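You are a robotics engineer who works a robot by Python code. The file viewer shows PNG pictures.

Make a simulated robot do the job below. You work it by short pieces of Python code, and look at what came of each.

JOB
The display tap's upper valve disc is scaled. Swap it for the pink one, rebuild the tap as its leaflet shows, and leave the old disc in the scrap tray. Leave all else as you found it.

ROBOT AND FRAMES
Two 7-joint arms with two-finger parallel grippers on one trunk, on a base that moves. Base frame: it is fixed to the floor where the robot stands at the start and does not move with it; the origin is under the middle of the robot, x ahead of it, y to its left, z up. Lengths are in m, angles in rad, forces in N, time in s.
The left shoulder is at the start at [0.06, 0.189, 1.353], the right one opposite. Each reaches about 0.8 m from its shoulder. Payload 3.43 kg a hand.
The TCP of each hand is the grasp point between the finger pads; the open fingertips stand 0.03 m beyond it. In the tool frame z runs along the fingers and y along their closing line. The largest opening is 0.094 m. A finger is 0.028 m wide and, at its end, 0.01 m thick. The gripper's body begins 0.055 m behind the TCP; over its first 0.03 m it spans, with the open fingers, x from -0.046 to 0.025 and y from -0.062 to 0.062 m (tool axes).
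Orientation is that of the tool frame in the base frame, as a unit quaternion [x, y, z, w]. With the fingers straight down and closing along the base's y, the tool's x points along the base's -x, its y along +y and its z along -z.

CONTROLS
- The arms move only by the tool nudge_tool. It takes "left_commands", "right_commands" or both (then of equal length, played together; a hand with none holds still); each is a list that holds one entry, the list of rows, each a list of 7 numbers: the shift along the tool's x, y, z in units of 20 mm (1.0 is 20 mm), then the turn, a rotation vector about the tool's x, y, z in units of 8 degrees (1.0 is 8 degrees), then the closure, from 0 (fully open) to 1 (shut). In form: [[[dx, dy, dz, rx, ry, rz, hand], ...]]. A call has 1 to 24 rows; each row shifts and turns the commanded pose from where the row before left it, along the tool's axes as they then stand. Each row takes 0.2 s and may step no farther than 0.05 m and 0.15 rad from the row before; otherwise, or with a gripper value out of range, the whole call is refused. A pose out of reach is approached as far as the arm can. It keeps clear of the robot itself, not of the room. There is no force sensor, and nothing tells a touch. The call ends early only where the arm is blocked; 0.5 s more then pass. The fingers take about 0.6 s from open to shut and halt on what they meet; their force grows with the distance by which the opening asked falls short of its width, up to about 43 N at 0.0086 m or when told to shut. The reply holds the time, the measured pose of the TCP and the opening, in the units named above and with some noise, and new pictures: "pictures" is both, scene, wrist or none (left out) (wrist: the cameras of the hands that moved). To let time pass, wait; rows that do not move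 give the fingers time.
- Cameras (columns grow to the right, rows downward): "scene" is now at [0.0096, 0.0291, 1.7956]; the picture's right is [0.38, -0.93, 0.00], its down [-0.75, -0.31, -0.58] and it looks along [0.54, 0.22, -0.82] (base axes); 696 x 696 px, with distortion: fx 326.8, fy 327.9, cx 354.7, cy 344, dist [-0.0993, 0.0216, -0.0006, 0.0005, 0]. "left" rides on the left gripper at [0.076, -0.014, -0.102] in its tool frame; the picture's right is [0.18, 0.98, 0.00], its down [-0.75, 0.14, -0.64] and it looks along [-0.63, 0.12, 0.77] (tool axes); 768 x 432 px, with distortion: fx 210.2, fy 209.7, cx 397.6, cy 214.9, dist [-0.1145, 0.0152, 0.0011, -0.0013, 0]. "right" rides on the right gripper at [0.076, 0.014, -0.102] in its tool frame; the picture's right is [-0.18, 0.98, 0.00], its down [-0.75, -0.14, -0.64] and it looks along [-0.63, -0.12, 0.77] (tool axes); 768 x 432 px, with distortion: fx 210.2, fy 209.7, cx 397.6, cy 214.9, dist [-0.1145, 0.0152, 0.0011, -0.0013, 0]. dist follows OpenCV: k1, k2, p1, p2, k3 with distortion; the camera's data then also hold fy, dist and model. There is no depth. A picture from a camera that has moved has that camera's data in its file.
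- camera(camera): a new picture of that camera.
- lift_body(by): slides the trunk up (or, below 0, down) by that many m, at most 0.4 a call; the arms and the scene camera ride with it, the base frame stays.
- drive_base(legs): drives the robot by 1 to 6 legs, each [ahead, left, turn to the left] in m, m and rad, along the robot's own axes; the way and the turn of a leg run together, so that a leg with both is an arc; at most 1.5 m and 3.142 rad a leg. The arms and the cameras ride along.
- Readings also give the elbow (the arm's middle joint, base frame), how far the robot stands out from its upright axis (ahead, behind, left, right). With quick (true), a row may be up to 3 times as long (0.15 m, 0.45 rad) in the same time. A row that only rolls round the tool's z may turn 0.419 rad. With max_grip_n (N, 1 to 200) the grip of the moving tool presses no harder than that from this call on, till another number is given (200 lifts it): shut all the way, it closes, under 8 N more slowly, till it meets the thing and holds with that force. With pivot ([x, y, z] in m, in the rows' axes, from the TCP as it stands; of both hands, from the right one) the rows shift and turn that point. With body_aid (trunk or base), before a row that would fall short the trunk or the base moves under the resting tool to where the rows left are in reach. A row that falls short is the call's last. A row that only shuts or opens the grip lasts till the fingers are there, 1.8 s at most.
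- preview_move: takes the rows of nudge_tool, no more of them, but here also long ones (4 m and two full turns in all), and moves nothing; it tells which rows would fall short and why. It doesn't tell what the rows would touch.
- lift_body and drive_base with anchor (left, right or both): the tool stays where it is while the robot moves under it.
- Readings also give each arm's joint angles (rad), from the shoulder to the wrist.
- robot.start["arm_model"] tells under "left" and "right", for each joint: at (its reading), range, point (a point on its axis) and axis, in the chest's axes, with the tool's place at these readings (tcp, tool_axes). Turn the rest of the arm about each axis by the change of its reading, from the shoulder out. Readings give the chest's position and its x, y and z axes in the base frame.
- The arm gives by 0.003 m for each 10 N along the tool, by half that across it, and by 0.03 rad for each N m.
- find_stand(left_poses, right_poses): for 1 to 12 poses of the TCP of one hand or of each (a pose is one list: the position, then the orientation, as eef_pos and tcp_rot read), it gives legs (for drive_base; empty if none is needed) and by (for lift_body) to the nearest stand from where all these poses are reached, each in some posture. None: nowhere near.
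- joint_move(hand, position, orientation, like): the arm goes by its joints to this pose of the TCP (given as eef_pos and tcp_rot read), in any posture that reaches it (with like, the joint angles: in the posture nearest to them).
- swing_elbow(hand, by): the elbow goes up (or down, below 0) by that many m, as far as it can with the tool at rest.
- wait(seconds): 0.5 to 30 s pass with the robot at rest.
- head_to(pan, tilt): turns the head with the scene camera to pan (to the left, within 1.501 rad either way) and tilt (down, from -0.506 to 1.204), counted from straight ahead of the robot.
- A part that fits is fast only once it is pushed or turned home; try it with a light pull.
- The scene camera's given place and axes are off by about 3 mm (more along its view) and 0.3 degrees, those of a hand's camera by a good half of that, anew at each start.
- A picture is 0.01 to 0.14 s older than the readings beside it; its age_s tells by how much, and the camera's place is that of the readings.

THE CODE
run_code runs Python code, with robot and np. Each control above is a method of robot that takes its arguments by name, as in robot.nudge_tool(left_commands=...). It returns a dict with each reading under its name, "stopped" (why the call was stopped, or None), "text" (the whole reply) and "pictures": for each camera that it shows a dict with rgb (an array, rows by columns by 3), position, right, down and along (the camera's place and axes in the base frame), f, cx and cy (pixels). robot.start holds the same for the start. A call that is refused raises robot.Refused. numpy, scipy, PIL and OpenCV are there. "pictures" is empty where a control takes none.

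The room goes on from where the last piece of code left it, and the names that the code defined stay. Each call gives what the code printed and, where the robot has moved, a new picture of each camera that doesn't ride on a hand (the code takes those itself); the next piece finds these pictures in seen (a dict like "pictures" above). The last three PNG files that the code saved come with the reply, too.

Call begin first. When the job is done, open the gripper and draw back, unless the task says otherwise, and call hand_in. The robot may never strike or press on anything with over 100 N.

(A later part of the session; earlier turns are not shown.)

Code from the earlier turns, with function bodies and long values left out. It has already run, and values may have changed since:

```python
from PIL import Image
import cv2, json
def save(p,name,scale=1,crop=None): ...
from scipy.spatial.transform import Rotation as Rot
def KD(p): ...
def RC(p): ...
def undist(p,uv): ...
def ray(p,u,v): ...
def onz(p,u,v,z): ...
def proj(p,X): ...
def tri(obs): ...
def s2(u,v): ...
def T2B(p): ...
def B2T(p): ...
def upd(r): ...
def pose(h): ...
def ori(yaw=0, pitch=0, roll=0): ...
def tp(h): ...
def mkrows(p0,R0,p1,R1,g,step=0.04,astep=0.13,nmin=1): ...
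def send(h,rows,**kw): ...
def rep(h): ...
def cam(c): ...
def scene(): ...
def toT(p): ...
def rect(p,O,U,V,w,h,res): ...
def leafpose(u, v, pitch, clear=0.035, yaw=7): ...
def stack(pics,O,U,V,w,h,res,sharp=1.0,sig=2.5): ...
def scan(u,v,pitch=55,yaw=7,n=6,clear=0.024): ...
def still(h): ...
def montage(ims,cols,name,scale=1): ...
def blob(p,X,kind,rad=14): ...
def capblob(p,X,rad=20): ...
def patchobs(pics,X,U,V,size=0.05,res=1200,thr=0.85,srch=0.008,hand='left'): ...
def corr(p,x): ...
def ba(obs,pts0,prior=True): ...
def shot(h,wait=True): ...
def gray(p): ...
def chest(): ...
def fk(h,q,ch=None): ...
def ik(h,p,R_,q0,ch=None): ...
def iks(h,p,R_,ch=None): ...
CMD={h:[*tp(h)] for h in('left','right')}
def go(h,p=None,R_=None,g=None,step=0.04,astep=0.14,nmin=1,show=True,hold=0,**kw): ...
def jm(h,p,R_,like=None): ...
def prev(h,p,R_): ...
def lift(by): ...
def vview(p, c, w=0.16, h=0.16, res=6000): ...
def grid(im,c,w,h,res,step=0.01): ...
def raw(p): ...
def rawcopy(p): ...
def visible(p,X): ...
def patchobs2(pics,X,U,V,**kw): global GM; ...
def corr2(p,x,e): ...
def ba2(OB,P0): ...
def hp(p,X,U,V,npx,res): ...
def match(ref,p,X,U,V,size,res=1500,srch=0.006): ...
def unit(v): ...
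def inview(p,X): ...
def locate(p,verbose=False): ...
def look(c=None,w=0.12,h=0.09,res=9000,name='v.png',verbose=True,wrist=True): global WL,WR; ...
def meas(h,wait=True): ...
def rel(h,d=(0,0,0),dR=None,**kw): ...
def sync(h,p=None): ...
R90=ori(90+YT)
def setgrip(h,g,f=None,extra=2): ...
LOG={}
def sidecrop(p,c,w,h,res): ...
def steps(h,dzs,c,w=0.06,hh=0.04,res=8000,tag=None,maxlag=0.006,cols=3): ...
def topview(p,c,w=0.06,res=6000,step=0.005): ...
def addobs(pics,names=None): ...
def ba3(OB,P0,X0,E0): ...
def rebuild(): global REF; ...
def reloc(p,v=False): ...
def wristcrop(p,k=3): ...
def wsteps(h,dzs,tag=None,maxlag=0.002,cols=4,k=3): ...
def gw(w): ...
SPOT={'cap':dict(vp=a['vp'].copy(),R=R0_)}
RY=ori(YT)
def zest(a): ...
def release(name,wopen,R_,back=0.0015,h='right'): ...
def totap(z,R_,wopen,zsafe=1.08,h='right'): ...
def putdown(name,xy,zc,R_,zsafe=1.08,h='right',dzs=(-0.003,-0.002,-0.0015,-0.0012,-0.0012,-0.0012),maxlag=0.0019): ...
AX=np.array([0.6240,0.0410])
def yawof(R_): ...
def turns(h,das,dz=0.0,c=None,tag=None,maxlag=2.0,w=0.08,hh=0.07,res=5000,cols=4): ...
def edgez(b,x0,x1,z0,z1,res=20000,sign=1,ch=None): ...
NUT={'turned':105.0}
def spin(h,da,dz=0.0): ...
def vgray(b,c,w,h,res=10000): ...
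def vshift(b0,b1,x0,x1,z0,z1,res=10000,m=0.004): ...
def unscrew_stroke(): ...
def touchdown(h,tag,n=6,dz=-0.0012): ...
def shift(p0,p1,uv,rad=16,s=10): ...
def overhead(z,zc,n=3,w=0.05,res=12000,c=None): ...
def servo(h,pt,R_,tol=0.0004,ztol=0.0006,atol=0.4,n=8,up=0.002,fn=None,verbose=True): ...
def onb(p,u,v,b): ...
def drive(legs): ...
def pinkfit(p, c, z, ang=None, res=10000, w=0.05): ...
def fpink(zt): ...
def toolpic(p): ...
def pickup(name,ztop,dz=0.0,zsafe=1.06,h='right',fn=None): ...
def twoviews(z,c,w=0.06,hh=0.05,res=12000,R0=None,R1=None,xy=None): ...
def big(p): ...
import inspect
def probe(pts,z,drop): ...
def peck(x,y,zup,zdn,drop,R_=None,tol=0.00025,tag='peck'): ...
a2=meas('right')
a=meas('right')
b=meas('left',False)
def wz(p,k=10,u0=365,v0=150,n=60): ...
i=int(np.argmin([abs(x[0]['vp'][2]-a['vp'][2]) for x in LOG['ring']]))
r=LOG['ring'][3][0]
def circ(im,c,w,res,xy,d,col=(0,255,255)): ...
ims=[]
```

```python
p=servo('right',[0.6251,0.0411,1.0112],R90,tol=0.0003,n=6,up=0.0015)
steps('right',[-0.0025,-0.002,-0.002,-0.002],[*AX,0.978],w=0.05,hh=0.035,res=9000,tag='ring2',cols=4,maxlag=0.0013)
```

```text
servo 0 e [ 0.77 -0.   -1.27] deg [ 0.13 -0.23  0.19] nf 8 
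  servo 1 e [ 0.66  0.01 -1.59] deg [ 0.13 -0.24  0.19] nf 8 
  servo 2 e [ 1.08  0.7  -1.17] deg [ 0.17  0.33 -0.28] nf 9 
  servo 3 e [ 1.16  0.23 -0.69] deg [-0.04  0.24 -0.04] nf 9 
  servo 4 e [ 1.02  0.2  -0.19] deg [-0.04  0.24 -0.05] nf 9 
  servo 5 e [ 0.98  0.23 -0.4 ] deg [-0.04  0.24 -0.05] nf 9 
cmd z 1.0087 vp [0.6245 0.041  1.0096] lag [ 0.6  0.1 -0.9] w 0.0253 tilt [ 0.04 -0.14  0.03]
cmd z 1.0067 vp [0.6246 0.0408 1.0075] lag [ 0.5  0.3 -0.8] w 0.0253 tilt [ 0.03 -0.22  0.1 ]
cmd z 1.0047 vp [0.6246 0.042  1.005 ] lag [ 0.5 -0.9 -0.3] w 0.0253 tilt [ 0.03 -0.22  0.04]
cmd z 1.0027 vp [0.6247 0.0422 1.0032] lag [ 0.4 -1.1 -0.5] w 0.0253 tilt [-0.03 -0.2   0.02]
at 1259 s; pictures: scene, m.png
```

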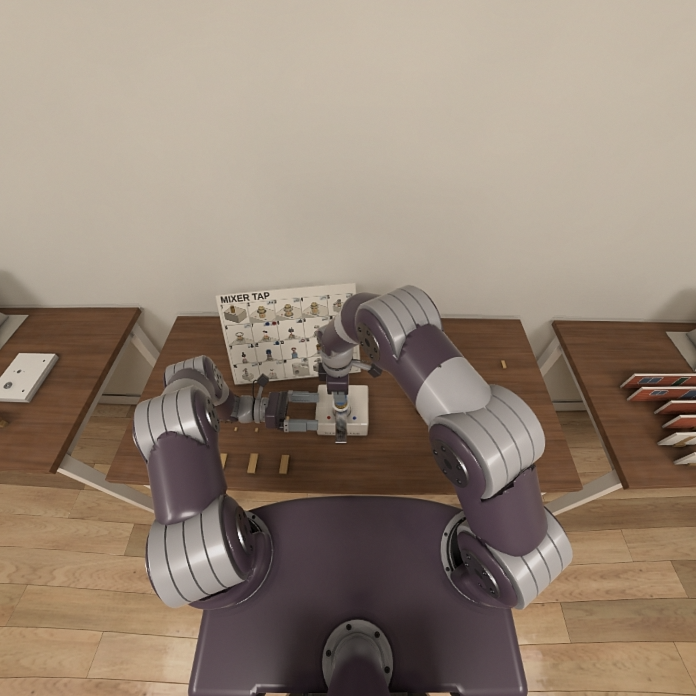

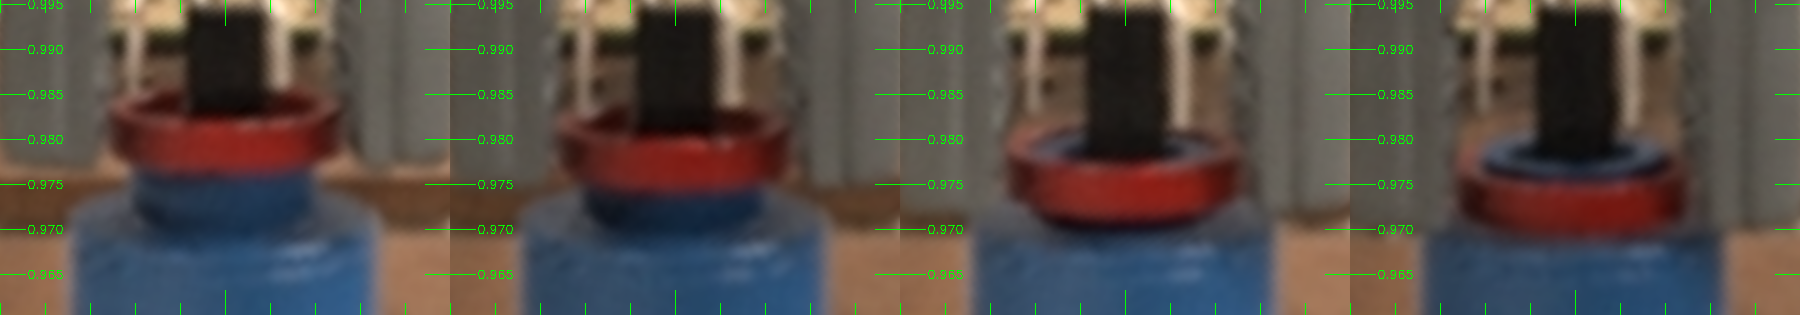

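```python
go('right',[0.6246,0.0408,1.0008],R90,show=False,nmin=3); a=meas('right'); b=meas('left',False); print(a['vp'],a['w'])
i1=sidecrop(b,[*AX,0.962],0.055,0.075,9000)
go('right',[0.6246,0.0408,1.003],R90,show=False,nmin=2)
setgrip('right',gw(0.045),None,3)
sync('right'); go('right',[*AX,1.06],R90,show=False)
b=meas('left'); LOG['ringed']=[b]
montage([i1,sidecrop(b,[*AX,0.962],0.055,0.075,9000),sidecrop(LOG['nut'][-1][1],[*AX,0.962],0.055,0.075,9000)],3,'s.png')
print([ (x['vp'] if isinstance(x,dict) else x[0]['vp']) for x in LOG['ringtop'][:4]])
ts=overhead(1.05,0.972,n=3,w=0.056,res=11000)
```

```text
[0.6249 0.041  1.0024] 0.0253
right width 0.0446
Traceback (most recent call last):
  File "code138", line 8, in <module>
    print([ (x['vp'] if isinstance(x,dict) else x[0]['vp']) for x in LOG['ringtop'][:4]])
                                                                     ~~~~~~~~~~~~~~^^^^
KeyError: slice(None, 4, None)
at 1264 s; pictures: scene, s.png
```

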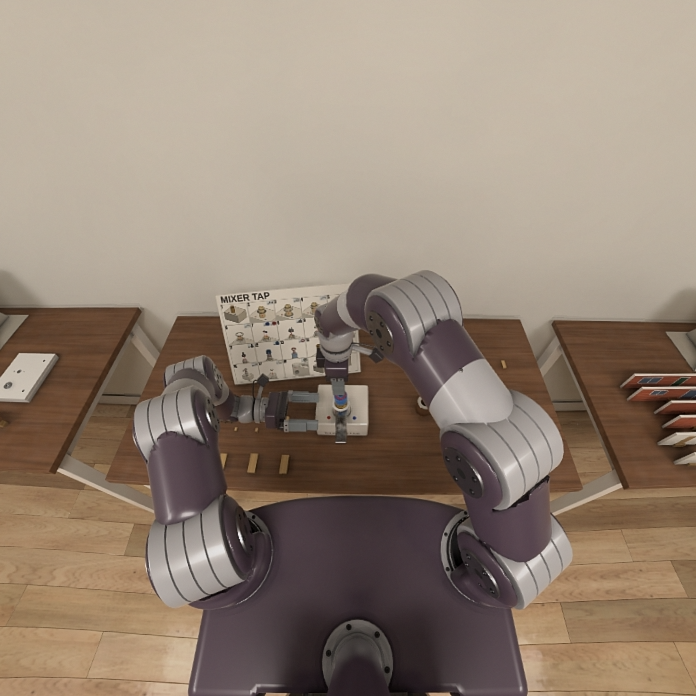

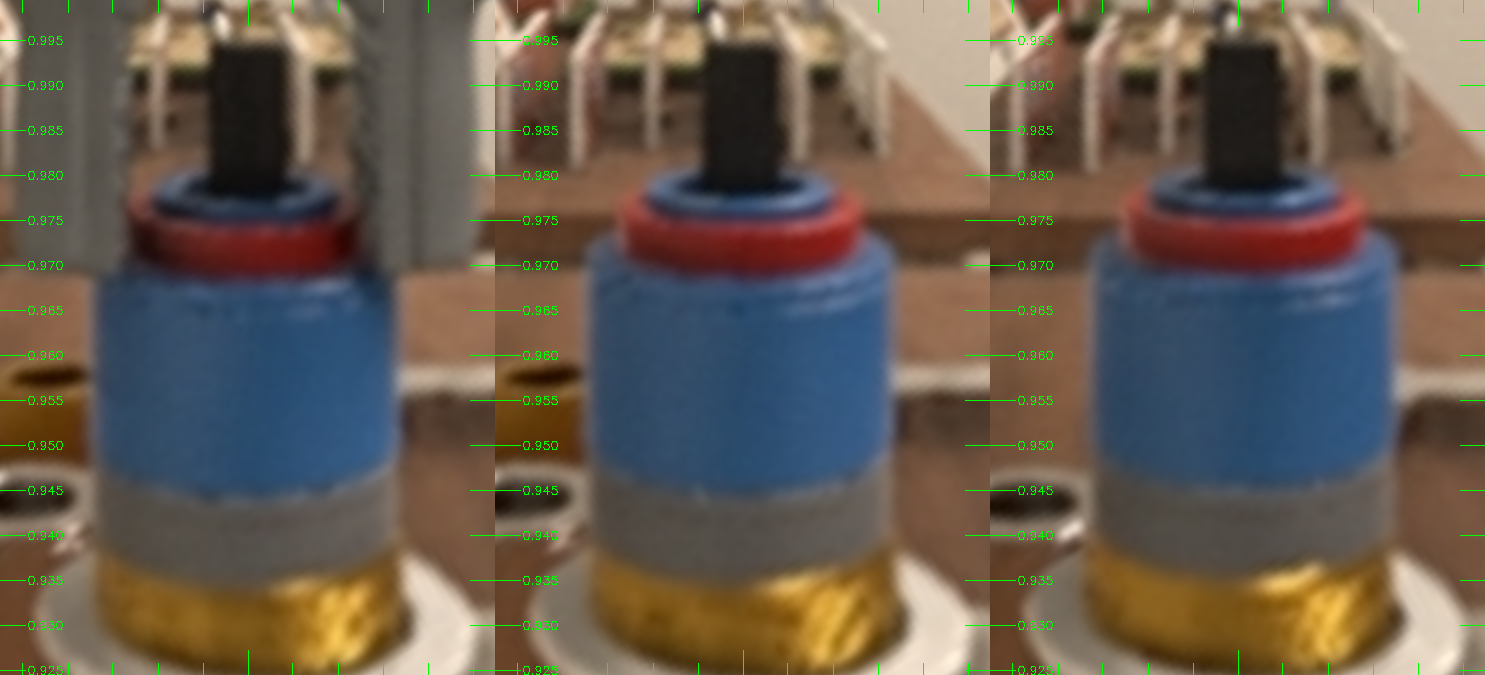

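```python
ts=overhead(1.05,0.972,n=2,w=0.056,res=11000)
ims=[circ(topview(t,[*AX,0.9718],0.056,11000),AX,0.056,11000,AX,0.033) for t in ts+[LOG['ringtop']]]
montage(ims,3,'s.png'); print(LOG['ringtop']['position'],[t['position'] for t in ts])
```

```text
[0.6057 0.0241 1.1372] [array([0.6225, 0.0424, 1.1539]), array([0.624 , 0.0337, 1.1536])]
at 1267 s; pictures: scene, m.png, s.png
```

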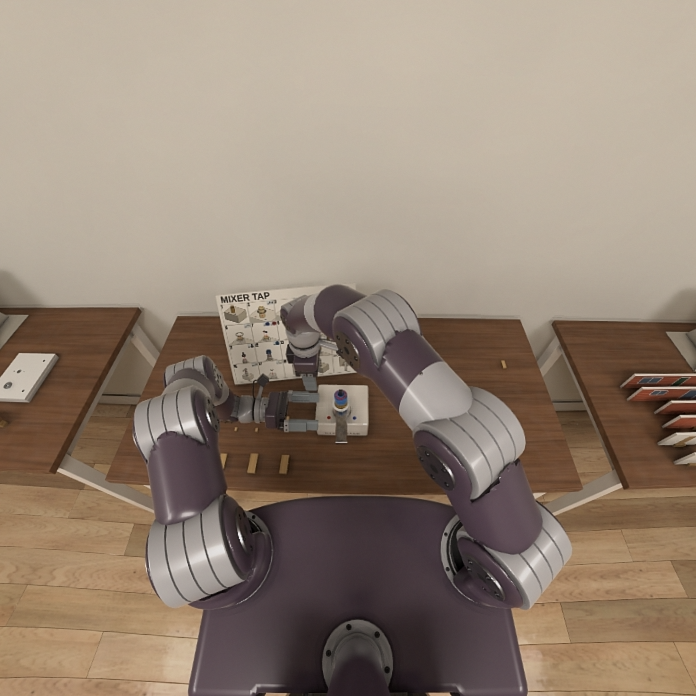

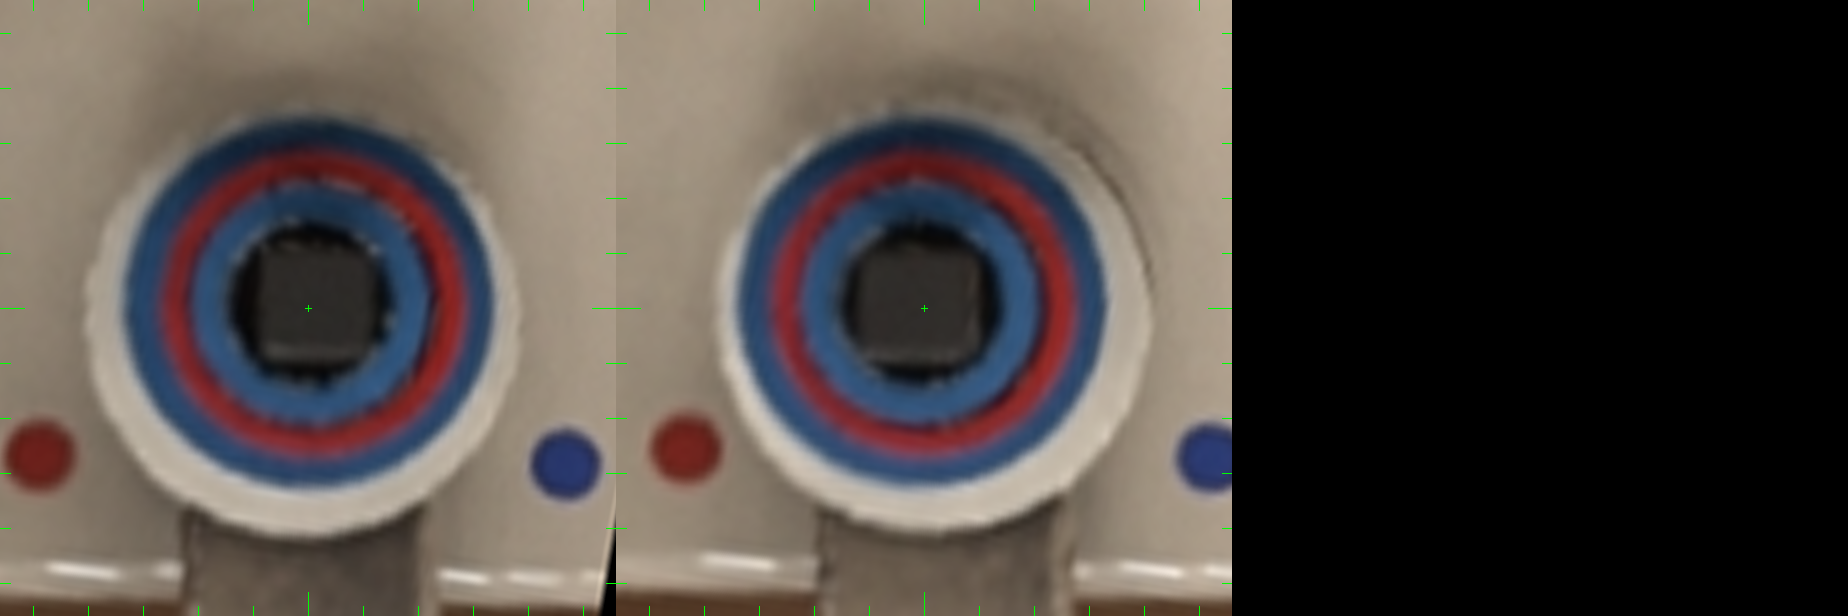

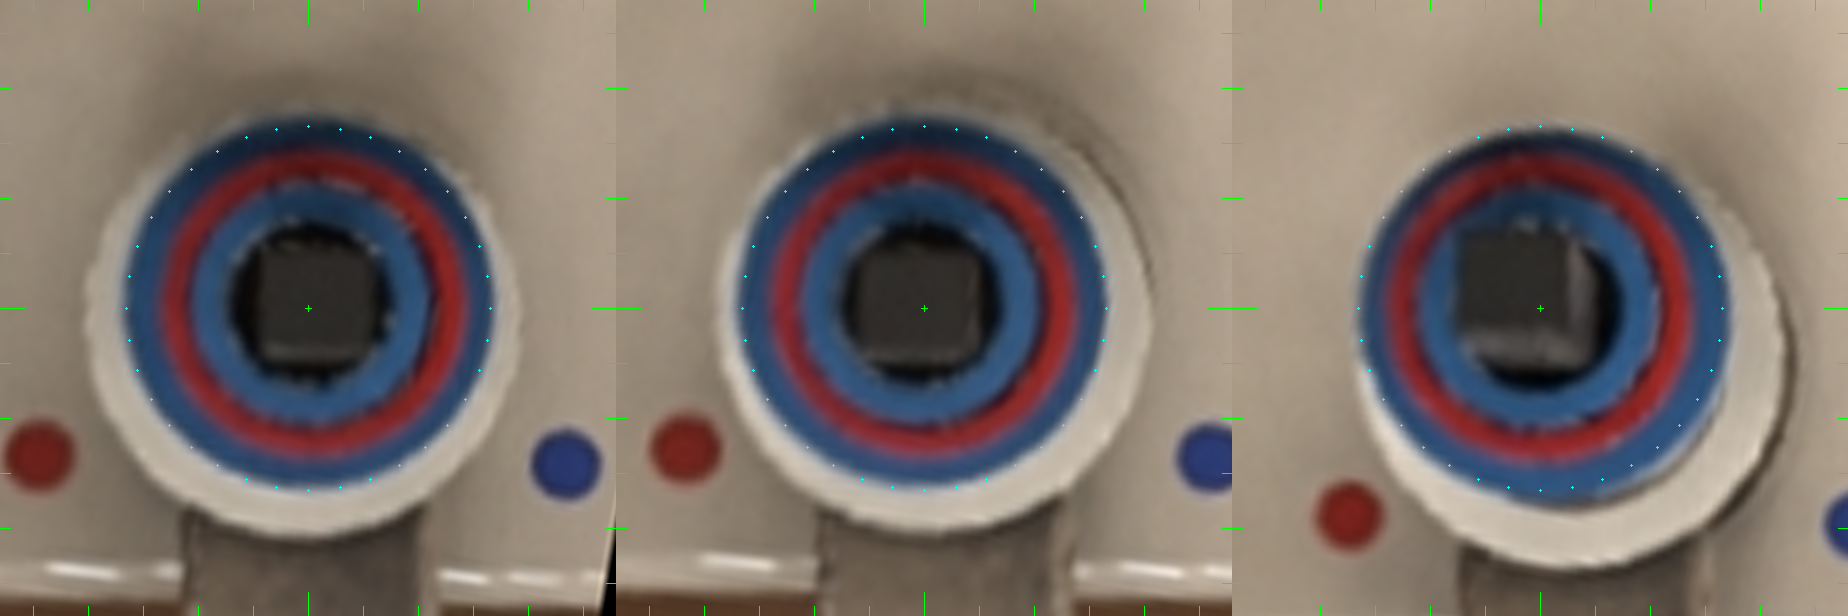

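```python
import types
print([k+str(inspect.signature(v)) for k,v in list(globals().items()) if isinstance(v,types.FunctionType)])
print({k:v for k,v in SPOT['nut'].items() if k!='pics'}, len(SPOT['nut']['pics']))
ref=SPOT['nut']['pics'][1]; print(ref['vp'],ref['tp'],ref['nf'],ref['w'])
save(np.hstack([wristcrop(SPOT['nut']['pics'][0],4),wristcrop(ref,4)]),'m.png')
for a,b in LOG['nut'][-22:]: print(a['vp'],a['w'],round(yawof(a['vR']),1))
print(NUT)
```

```text
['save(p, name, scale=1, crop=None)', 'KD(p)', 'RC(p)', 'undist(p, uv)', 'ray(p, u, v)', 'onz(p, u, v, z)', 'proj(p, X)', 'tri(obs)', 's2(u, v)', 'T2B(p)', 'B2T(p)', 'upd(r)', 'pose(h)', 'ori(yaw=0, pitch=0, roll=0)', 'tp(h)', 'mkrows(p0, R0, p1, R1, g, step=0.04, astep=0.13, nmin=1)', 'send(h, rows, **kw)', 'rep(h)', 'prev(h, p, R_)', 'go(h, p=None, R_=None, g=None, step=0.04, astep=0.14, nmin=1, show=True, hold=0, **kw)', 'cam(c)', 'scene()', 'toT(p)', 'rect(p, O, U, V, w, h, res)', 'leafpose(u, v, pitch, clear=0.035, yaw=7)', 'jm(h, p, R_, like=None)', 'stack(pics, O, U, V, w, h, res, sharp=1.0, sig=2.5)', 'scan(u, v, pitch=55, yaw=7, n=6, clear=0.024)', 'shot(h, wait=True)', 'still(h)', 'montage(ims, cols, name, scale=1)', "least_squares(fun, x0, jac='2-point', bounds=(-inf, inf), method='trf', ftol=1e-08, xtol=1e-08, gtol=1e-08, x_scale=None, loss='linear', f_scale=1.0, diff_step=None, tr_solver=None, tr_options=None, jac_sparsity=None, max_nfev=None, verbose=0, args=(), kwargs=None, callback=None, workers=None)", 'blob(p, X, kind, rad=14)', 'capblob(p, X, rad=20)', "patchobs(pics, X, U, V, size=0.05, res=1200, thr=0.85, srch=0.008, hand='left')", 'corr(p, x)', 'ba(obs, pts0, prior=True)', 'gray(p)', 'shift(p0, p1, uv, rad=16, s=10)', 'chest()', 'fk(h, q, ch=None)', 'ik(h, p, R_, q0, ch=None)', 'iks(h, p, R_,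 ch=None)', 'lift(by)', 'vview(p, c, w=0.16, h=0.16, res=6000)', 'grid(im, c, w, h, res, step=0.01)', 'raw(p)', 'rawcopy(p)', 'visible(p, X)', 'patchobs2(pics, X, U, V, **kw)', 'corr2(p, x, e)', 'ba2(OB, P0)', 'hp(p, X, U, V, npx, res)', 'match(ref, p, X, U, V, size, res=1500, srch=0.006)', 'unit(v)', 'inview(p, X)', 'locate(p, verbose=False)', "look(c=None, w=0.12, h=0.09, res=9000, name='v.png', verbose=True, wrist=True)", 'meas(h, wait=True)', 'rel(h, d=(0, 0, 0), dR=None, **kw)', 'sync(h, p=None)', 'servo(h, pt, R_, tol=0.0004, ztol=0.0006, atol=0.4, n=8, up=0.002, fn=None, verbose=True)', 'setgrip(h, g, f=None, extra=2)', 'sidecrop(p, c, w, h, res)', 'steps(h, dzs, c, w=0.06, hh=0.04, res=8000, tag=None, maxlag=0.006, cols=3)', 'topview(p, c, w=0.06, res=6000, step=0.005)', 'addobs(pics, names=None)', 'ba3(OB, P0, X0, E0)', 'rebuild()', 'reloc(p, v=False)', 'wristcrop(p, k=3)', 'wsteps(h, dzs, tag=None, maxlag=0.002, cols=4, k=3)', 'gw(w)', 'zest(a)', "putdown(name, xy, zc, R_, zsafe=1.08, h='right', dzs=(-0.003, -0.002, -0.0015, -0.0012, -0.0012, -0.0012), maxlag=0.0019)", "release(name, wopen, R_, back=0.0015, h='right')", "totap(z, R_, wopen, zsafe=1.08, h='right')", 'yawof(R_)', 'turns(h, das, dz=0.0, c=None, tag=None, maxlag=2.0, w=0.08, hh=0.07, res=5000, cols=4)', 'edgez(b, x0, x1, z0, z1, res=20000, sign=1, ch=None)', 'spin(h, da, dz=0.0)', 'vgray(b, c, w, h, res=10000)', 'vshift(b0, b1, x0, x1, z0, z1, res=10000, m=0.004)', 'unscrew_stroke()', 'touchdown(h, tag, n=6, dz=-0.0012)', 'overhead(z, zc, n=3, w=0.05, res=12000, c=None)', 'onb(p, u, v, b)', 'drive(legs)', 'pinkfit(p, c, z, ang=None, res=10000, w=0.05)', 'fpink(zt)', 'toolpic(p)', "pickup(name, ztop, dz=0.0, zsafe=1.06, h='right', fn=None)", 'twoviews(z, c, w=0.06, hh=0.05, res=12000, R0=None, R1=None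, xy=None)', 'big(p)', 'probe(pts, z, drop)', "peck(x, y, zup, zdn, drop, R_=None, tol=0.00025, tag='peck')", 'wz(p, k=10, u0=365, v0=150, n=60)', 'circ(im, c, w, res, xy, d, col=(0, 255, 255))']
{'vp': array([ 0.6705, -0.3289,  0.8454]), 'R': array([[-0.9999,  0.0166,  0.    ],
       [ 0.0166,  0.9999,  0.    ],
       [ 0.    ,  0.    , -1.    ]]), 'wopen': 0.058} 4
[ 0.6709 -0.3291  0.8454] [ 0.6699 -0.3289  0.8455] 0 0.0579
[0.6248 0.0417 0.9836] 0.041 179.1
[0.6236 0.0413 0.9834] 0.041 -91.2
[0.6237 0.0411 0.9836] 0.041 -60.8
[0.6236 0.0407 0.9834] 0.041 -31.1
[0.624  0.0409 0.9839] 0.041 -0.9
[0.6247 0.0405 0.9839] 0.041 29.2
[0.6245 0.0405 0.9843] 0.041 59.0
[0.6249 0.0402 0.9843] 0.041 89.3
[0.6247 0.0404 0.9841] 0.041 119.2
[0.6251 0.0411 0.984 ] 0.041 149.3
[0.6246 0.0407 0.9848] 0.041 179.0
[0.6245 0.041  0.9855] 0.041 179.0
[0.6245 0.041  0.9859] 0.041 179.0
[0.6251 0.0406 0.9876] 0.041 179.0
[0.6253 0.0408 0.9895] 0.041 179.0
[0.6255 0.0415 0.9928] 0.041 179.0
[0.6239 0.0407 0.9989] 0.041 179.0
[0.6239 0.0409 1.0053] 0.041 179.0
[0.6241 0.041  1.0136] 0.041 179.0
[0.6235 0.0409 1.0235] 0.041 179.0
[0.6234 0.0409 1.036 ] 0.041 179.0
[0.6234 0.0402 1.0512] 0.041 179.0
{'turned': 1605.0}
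at 1267 s; pictures: m.png
```

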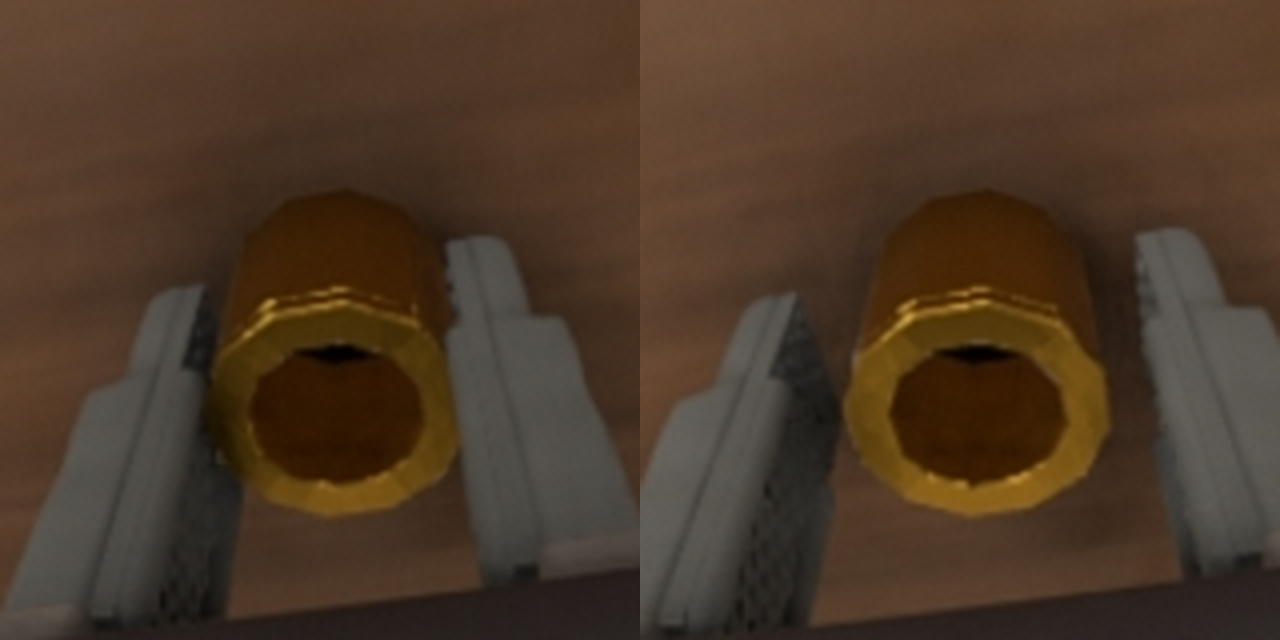

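```python
def mkfn(name,uv,ztop,rad=26,dz=0.0):
    ref=SPOT[name]['pics'][1]; Pr=onz(ref,uv[0],uv[1],ztop)
    def fn(p):
        s=shift(ref,p,np.array(uv),rad,14); Pc=onz(p,uv[0]+s[0],uv[1]+s[1],ztop)
        e=(ref['vp']-Pr)-(p['vp']-Pc); e[2]+=dz
        print('   shift',s.round(2))
        assert s[2]>0.7
        return e
    return fn
p=pickup('nut',0.845,fn=mkfn('nut',(394,204),0.8437))
```

```text
servo 1 e [ 0.67  1.31 -0.98] deg [-0.12 -0.05  0.03] nf 2 OK
   shift [ 0.5  -2.54  0.96]
  servo 0 e [ 1.15  0.05 -4.2 ] deg [-0.17 -0.02 -0.04] nf 1 
   shift [-0.76 -1.03  0.98]
  servo 1 e [-1.42 -0.17  0.76] deg [ 0.36 -0.17 -0.03] nf 0 
   shift [-0.09 -0.21  0.98]
  servo 2 e [ 0.07 -0.1  -0.34] deg [ 0.43 -0.12  0.03] nf 0 
   shift [0.75 0.96 0.98]
  servo 3 e [ 1.14  0.24 -0.41] deg [-0.22  0.3   0.08] nf 0 
   shift [ 1.07 -0.55  0.97]
  servo 4 e [-0.2   0.73 -0.1 ] deg [-0.18  0.29  0.01] nf 0 
   shift [-0.31 -0.14  0.98]
  servo 5 e [-0.34 -0.12  0.28] deg [-0.18  0.23 -0.08] nf 0 OK
at 1285 s; pictures: scene, m.png
```

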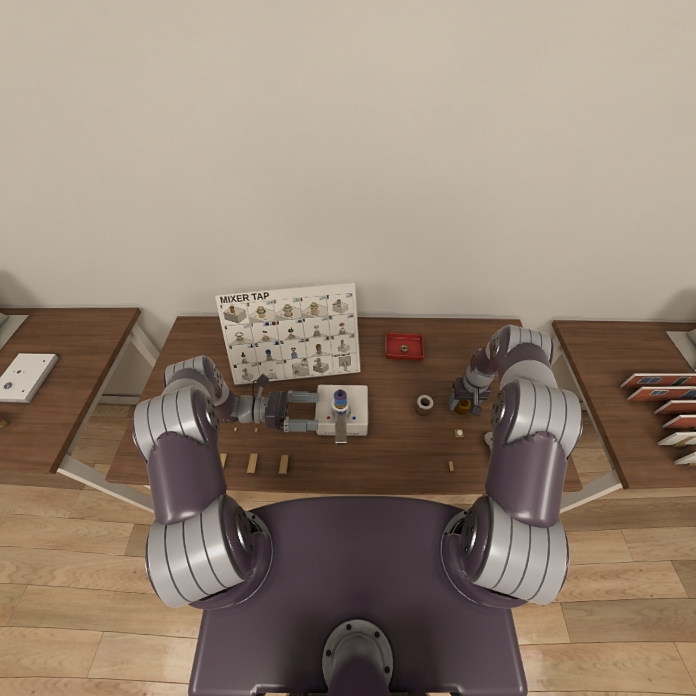

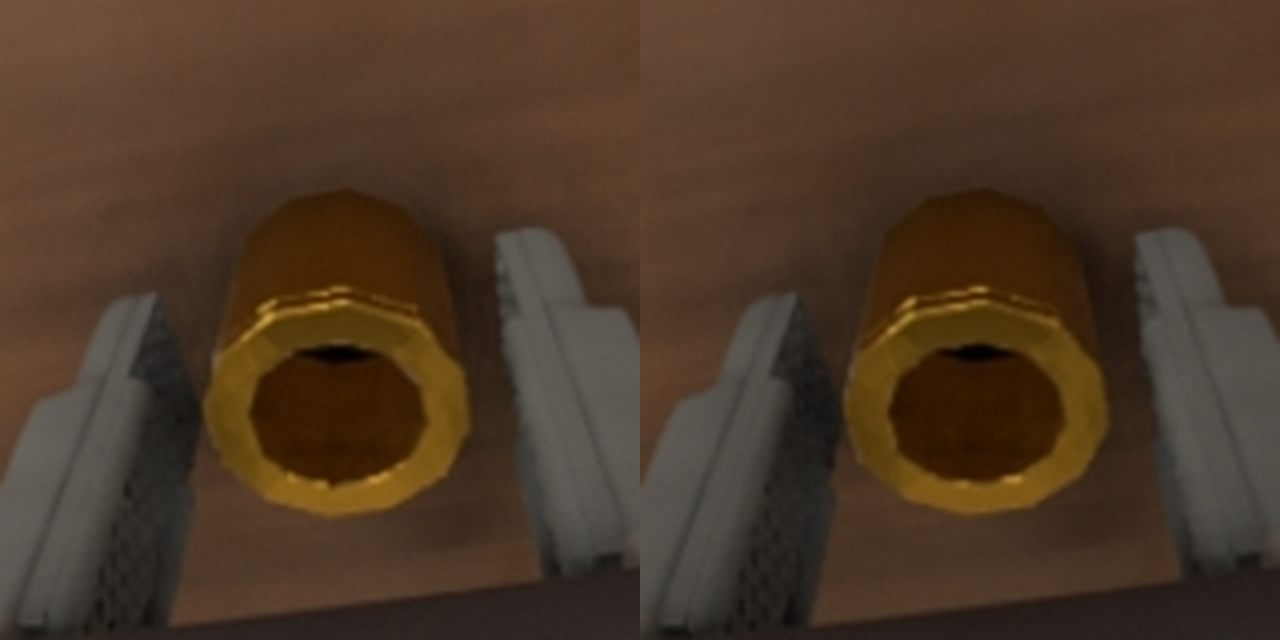

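```python
setgrip('right',1.0,30,5)
a=meas('right'); print(a['vp'],a['w'])
rel('right',(0,0,0.01),nmin=3); a2=meas('right'); print(a2['vp'],a2['w'], shift(SPOT['nut']['pics'][0],a2,np.array((394,204)),26))
if abs(a2['w']-0.0406)<0.0015:
    totap(1.055,RY,None)
    a=twoviews(1.048,0.995,0.06,0.05,12000)
```

```text
right width 0.0409
[ 0.6702 -0.3305  0.8456] 0.0409
[ 0.6694 -0.3291  0.8539] 0.0409 [-0.4876 -1.3798  0.965 ]
vp [0.6238 0.0417 1.0476] tilt [-0.09 -0.1  -0.  ] 6
vp [0.6234 0.0407 1.0482] tilt [ 0.15 -0.18  0.27] 9
at 1302 s; pictures: scene, m.png
```

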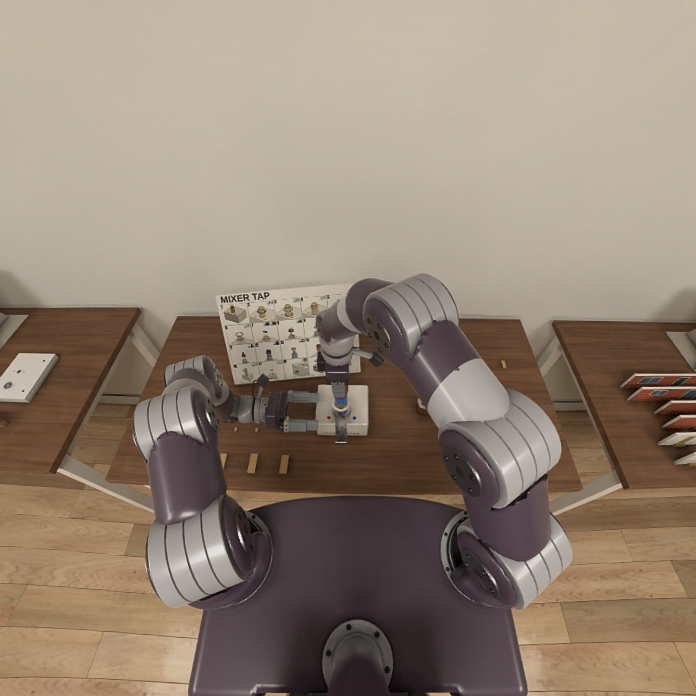

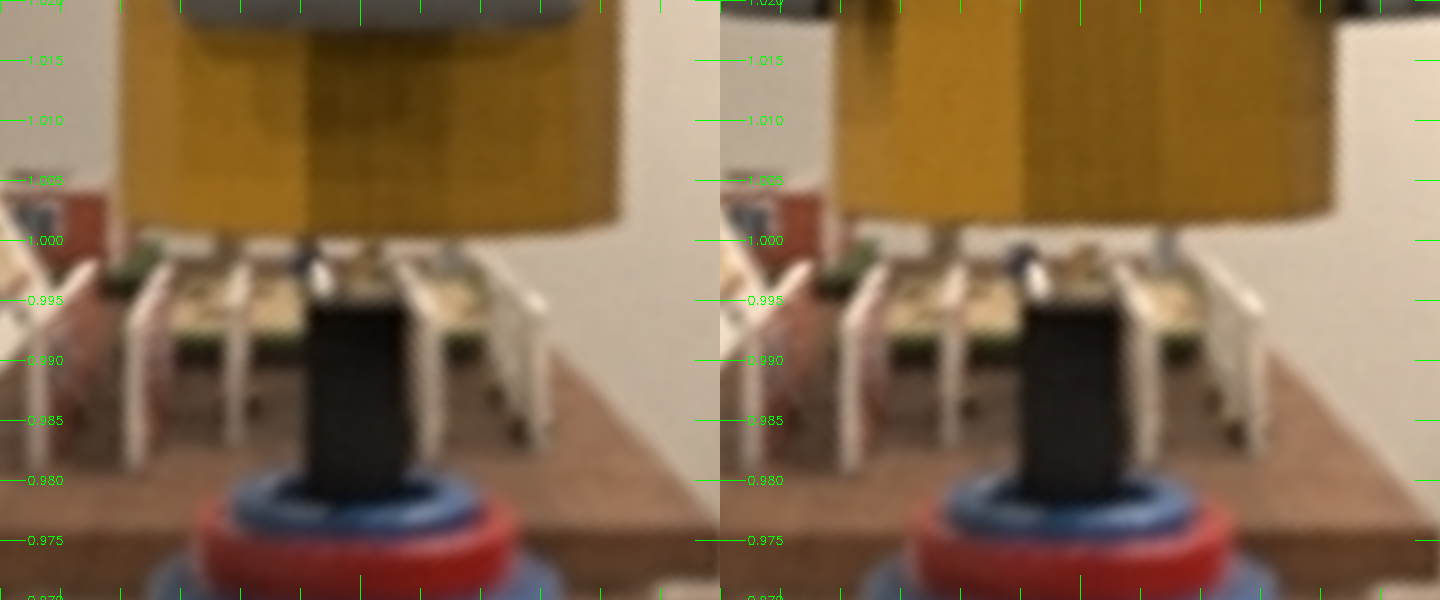

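```python
go('right',[0.6247,0.0414,1.0215],R90,show=False,nmin=5)
p=servo('right',[0.6247,0.0414,1.0205],R90,tol=0.0004,ztol=0.001,n=6,up=0.002)
steps('right',[-0.003,-0.003,-0.005,-0.007,-0.007],[*AX,0.96],w=0.06,hh=0.07,res=6000,tag='nut2',cols=5,maxlag=0.0015)
```

```text
servo 0 e [ 0.36  0.36 -1.2 ] deg [-0.17  0.14 -0.24] nf 9 
  servo 1 e [-0.01  0.27 -0.81] deg [-0.17  0.14 -0.23] nf 9 OK
cmd z 1.0175 vp [0.6239 0.0413 1.0179] lag [ 0.8  0.1 -0.4] w 0.0409 tilt [ 0.13 -0.15  0.2 ]
cmd z 1.0145 vp [0.6249 0.0406 1.0148] lag [-0.2  0.8 -0.3] w 0.0409 tilt [ 0.19 -0.26  0.23]
cmd z 1.0095 vp [0.6248 0.0408 1.0107] lag [-0.1  0.6 -1.2] w 0.0409 tilt [ 0.22 -0.1   0.24]
cmd z 1.0025 vp [0.6246 0.041  1.003 ] lag [ 0.1  0.4 -0.5] w 0.0409 tilt [ 0.12 -0.27  0.22]
cmd z 0.9955 vp [0.6249 0.0409 0.9962] lag [-0.2  0.5 -0.7] w 0.0409 tilt [ 0.13 -0.21  0.21]
at 1311 s; pictures: scene, m.png
```

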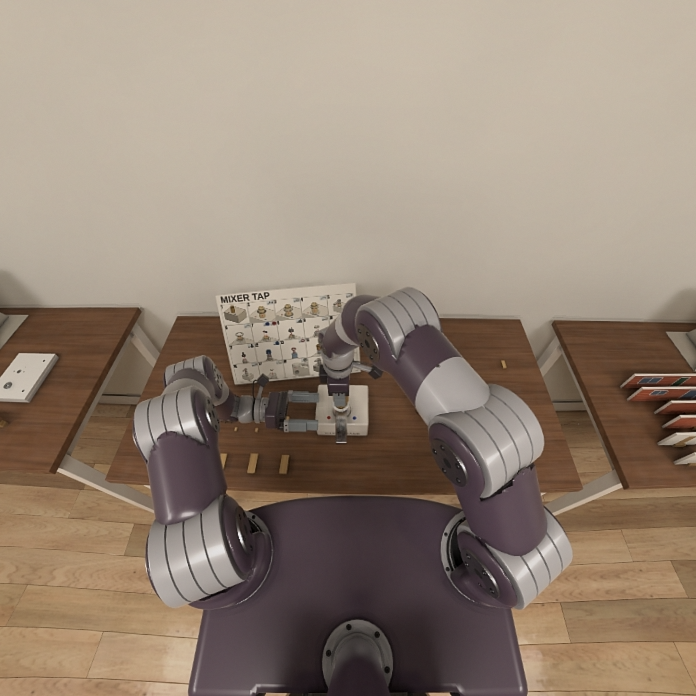

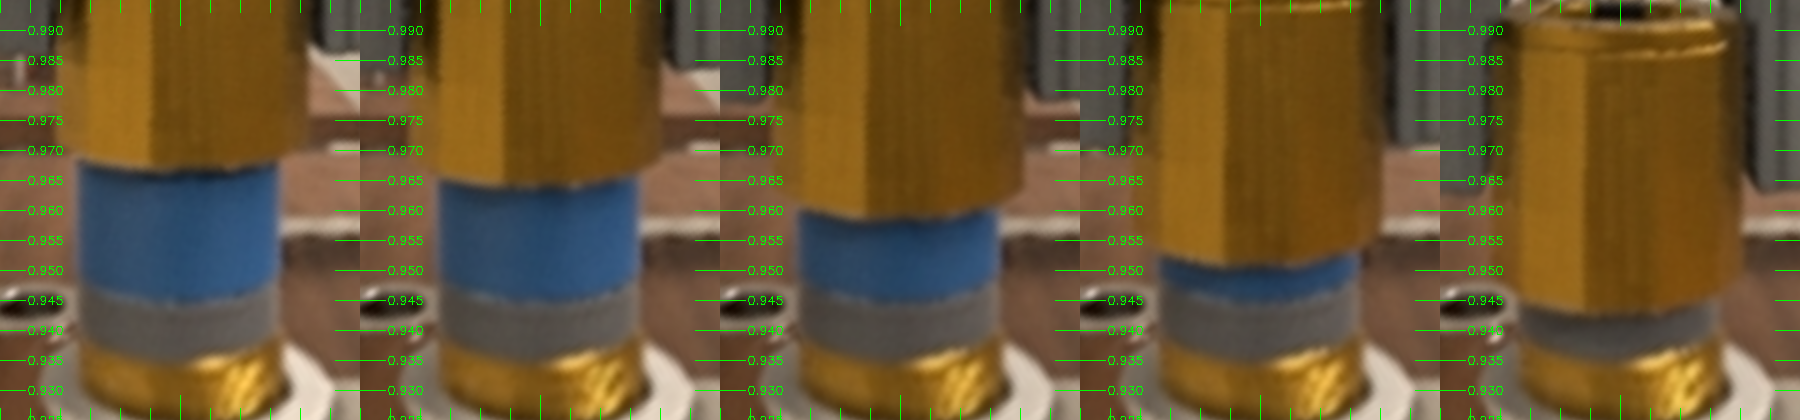

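```python
def axp(R_,z,off=0.00045):
    return np.array([0.6241,0.0409,z])-off*R_[:,0]*[1,1,0]
for yw in (119.05,149.05,179.05):
    go('right',axp(ori(yw),0.9955),ori(yw),show=False,astep=0.1); a=meas('right'); print(a['vp'],yawof(a['vR']),a['q'][6],a['nf'])
steps('right',[-0.004,-0.003,-0.002,-0.002,-0.0015,-0.0015],[*AX,0.955],w=0.06,hh=0.07,res=5500,tag='nut2',cols=6,maxlag=0.0018)
```

```text
[0.6247 0.0415 0.9965] 119.17703542671184 -1.534 12
[0.6241 0.0406 0.9967] 149.25549361060953 -2.065 10
[0.6247 0.0411 0.996 ] 179.14167667375278 -2.587 5
cmd z 0.9915 vp [0.6241 0.0413 0.9927] lag [-0.4 -0.4 -1.2] w 0.0409 tilt [-0.11  0.02  0.05]
cmd z 0.9885 vp [0.6245 0.0425 0.9895] lag [-0.8 -1.6 -1. ] w 0.0409 tilt [-0.13  0.01  0.07]
cmd z 0.9865 vp [0.6245 0.0421 0.9871] lag [-0.8 -1.2 -0.6] w 0.0409 tilt [-0.06 -0.02  0.07]
cmd z 0.9845 vp [0.6242 0.0414 0.9851] lag [-0.5 -0.5 -0.6] w 0.0409 tilt [-0.03  0.02  0.09]
cmd z 0.9830 vp [0.6242 0.0414 0.985 ] lag [-0.5 -0.5 -2. ] w 0.0409 tilt [-0.03  0.03  0.08]
lag limit
at 1323 s; pictures: scene, m.png
```

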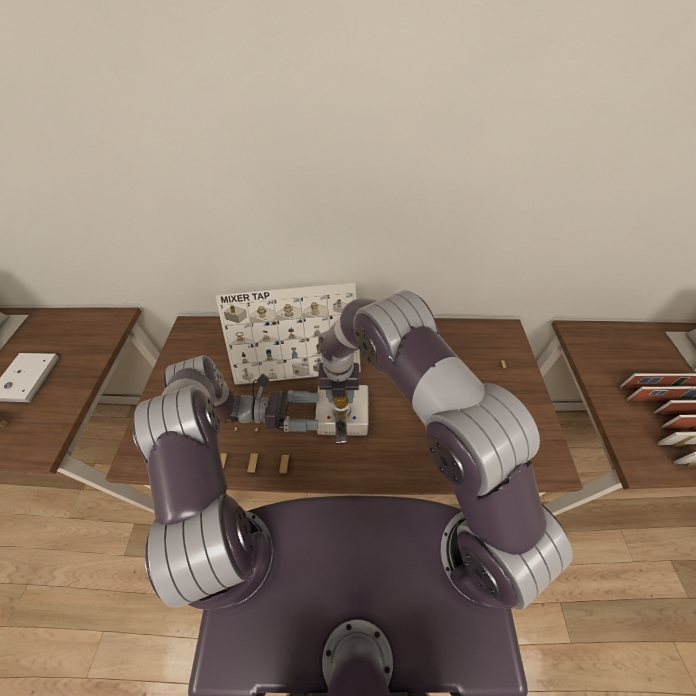

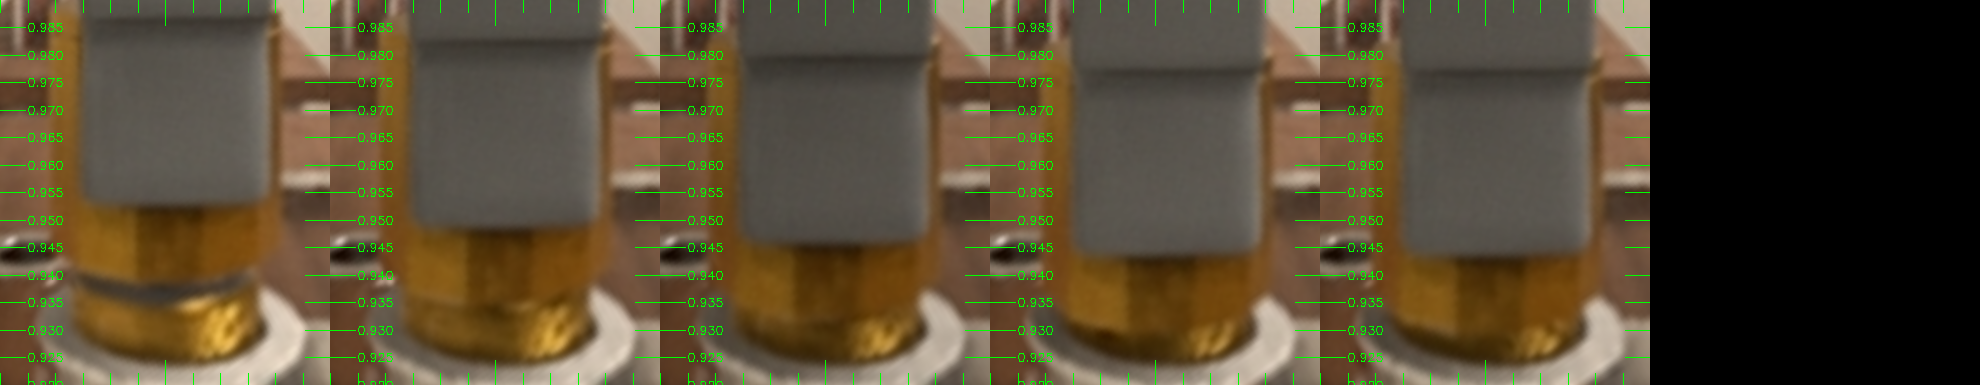

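```python
SCR={'turned':0.0}
def screw(yaw0,n=10,da=-30,push=0.0012,off=0.0,maxlag=1.5,xy=None,tag='nut3',show=True):
    ims=[]; a=meas('right'); z=a['vp'][2]; zs=[]
    xy=np.array([0.6241,0.0409]) if xy is None else np.array(xy)
    for i in range(n):
        yw=yaw0+da*(i+1); R_=ori(yw); z=min(z,a['vp'][2]+0.0004)-0.0015*abs(da)/360*0.5
        go('right',np.array([*xy,z-push])-off*R_[:,0]*[1,1,0],R_,show=False,astep=0.1,nmin=2)
        a=meas('right'); b=meas('left',False); LOG.setdefault(tag,[]).append((a,b))
        lag=CMD['right'][0]-a['vp']; rv=np.degrees(Rot.from_matrix(R_@a['vR'].T).as_rotvec())
        z=0.5*(z+a['vp'][2])
        SCR['turned']+=abs(da)
        print('yaw %.1f'%yw,'vp',a['vp'],'lag',(lag*1e3).round(1),'rot lag',rv.round(2),'w',a['w'],'nf',a['nf'],'q7',a['q'][6])
        ims.append(sidecrop(b,[*AX,0.955],0.07,0.07,4500))
        if abs(rv[2])>maxlag: print('turn lag limit'); break
    if show: montage(ims,5,'m.png')
    return abs(rv[2])>maxlag
screw(179.05,off=0.00045)
```

```text
yaw 149.1 vp [0.6239 0.0413 0.9849] lag [-0.1 -0.1 -1.1] rot lag [ 0.02  0.03 -0.44] w 0.0409 nf 9 q7 -2.07
yaw 119.1 vp [0.624  0.0411 0.985 ] lag [-0.1  0.2 -1.3] rot lag [ 0.02 -0.01 -0.2 ] w 0.0409 nf 11 q7 -1.543
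yaw 89.1 vp [0.6242 0.041  0.9846] lag [-0.1  0.3 -1. ] rot lag [-0.03 -0.   -0.45] w 0.0409 nf 9 q7 -1.023
yaw 59.1 vp [0.6242 0.0409 0.9851] lag [ 0.1  0.4 -1.7] rot lag [ 0.    0.07 -0.12] w 0.0409 nf 2 q7 -0.497
yaw 29.1 vp [0.6245 0.041  0.9847] lag [-0.   0.2 -1. ] rot lag [ 0.04 -0.06 -0.16] w 0.0409 nf 4 q7 0.026
yaw -0.9 vp [0.6243 0.0407 0.9843] lag [ 0.2  0.2 -0.8] rot lag [-0.05 -0.06 -0.3 ] w 0.0409 nf 6 q7 0.546
yaw -30.9 vp [0.6243 0.0405 0.9841] lag [ 0.2  0.2 -0.9] rot lag [-0.1  -0.07 -0.07] w 0.0409 nf 9 q7 1.075
yaw -60.9 vp [0.6238 0.0405 0.9834] lag [ 0.5  0.  -0.4] rot lag [-0.07  0.09 -0.23] w 0.0409 nf 8 q7 1.595
yaw -90.9 vp [0.6235 0.0408 0.9839] lag [ 0.6 -0.4 -1.3] rot lag [ 0.01  0.01 -0.23] w 0.0409 nf 4 q7 2.119
yaw -120.9 vp [0.6236 0.0408 0.9838] lag [ 0.3 -0.3 -1.3] rot lag [-0.04  0.02 -0.11] w 0.0409 nf 2 q7 2.646
at 1344 s; pictures: scene, m.png
```

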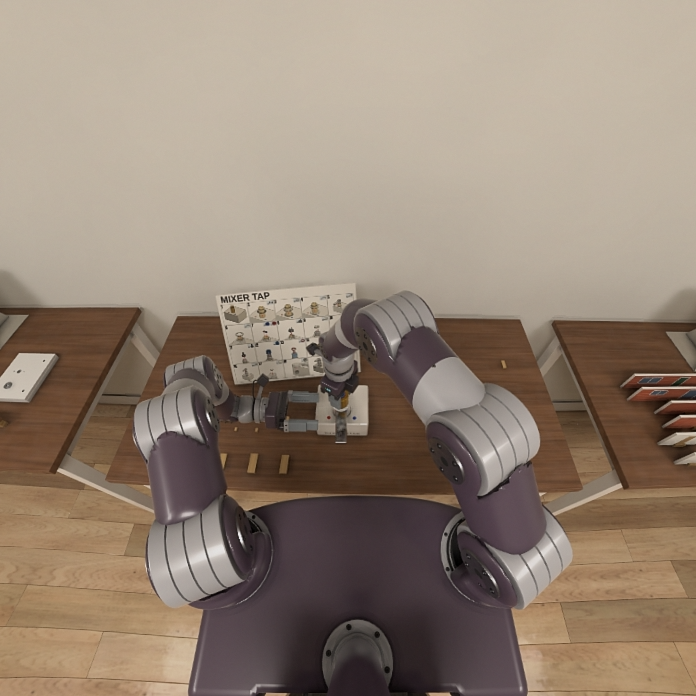

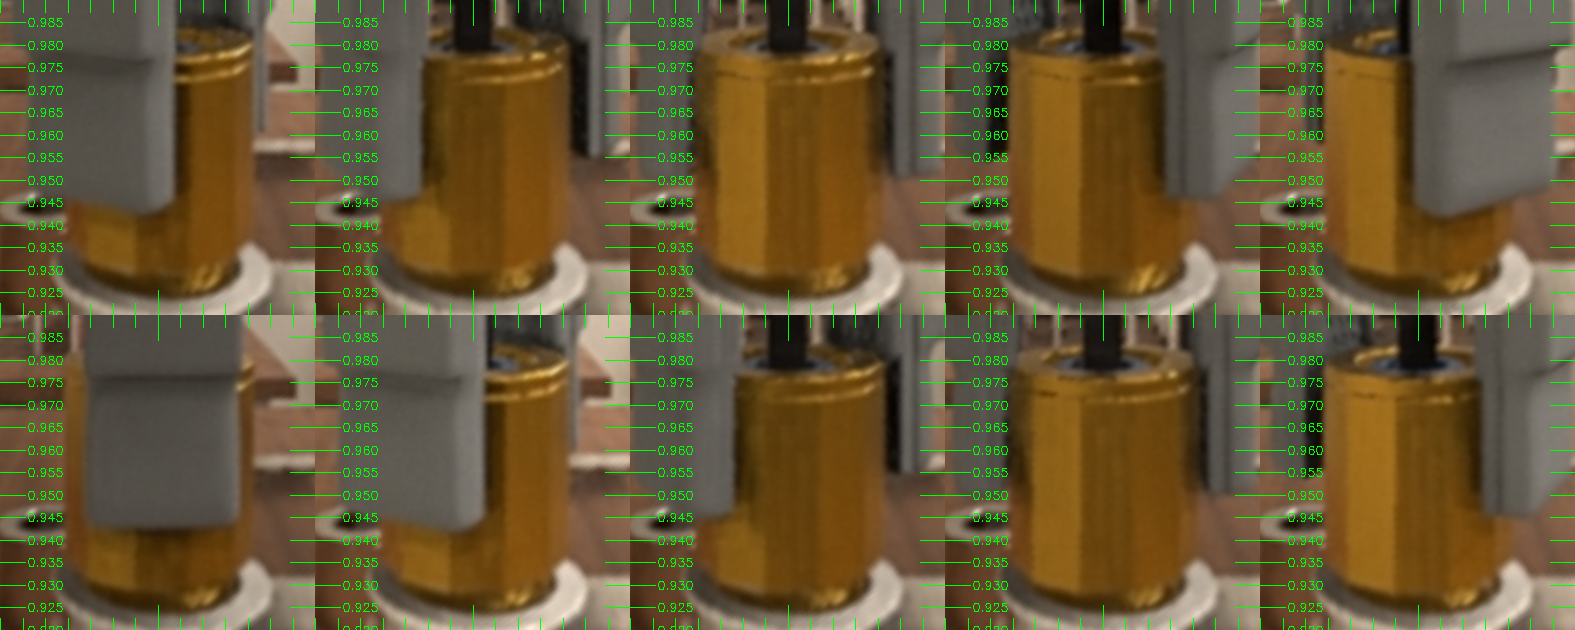

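```python
def regrip(z=0.9830,yaw=179.05):
    a=meas('right')
    rel('right',(0,0,a['vp'][2]-CMD['right'][0][2]),nmin=2)
    setgrip('right',gw(0.054),None,3)
    a=sync('right'); y0=yawof(a['vR']); go('right',[0.6241,0.0409,z],ori(y0),show=False)
    d=(yaw-y0)%360
    spin('right',d)
    a=servo('right',[0.6241,0.0409,z],ori(yaw),tol=0.0005,ztol=0.001,atol=0.35,n=5,verbose=False)
    setgrip('right',1.0,30,4)
    a=sync('right'); print(a['vp'],a['w'],yawof(a['vR']),a['q'][6])
regrip()
print(screw(179.05),SCR)
```

```text
right width 0.0537
  servo 3 e [ 0.03 -0.09 -0.71] deg [-0.08  0.04 -0.16] nf 3 OK
right width 0.0409
[0.6242 0.0408 0.9838] 0.0409 179.21278050726562 -2.59
yaw 149.1 vp [0.6243 0.0412 0.9836] lag [-0.2 -0.3 -1. ] rot lag [0.04 0.03 0.04] w 0.0409 nf 9 q7 -2.061
yaw 119.1 vp [0.6243 0.0408 0.984 ] lag [-0.2  0.1 -1.6] rot lag [ 0.11 -0.05 -0.02] w 0.0409 nf 11 q7 -1.538
yaw 89.1 vp [0.6242 0.0409 0.9833] lag [-0.1  0.  -0.8] rot lag [ 0.03  0.05 -0.13] w 0.0409 nf 9 q7 -1.016
yaw 59.1 vp [0.6242 0.0406 0.9835] lag [-0.1  0.3 -1.2] rot lag [-0.06  0.05  0.12] w 0.0409 nf 2 q7 -0.49
yaw 29.1 vp [0.6244 0.0408 0.983 ] lag [-0.3  0.1 -0.7] rot lag [ 0.06 -0.06  0.06] w 0.0409 nf 4 q7 0.033
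yaw -0.9 vp [0.6239 0.0409 0.983 ] lag [ 0.2 -0.  -1.1] rot lag [0.09 0.03 0.03] w 0.0409 nf 6 q7 0.555
yaw -30.9 vp [0.6238 0.0409 0.9827] lag [ 0.3  0.  -0.9] rot lag [ 0.09  0.04 -0.05] w 0.0409 nf 9 q7 1.079
yaw -60.9 vp [0.6238 0.0411 0.983 ] lag [ 0.3 -0.2 -1.4] rot lag [ 0.13 -0.13 -0.05] w 0.0409 nf 8 q7 1.6
yaw -90.9 vp [0.6236 0.0412 0.9825] lag [ 0.5 -0.3 -0.9] rot lag [ 0.1  -0.06  0.16] w 0.0409 nf 4 q7 2.129
yaw -120.9 vp [0.624  0.0414 0.9831] lag [ 0.1 -0.5 -1.7] rot lag [ 0.11 -0.01 -0.11] w 0.0409 nf 2 q7 2.648
False {'turned': 600.0}
at 1384 s; pictures: scene, m.png
```

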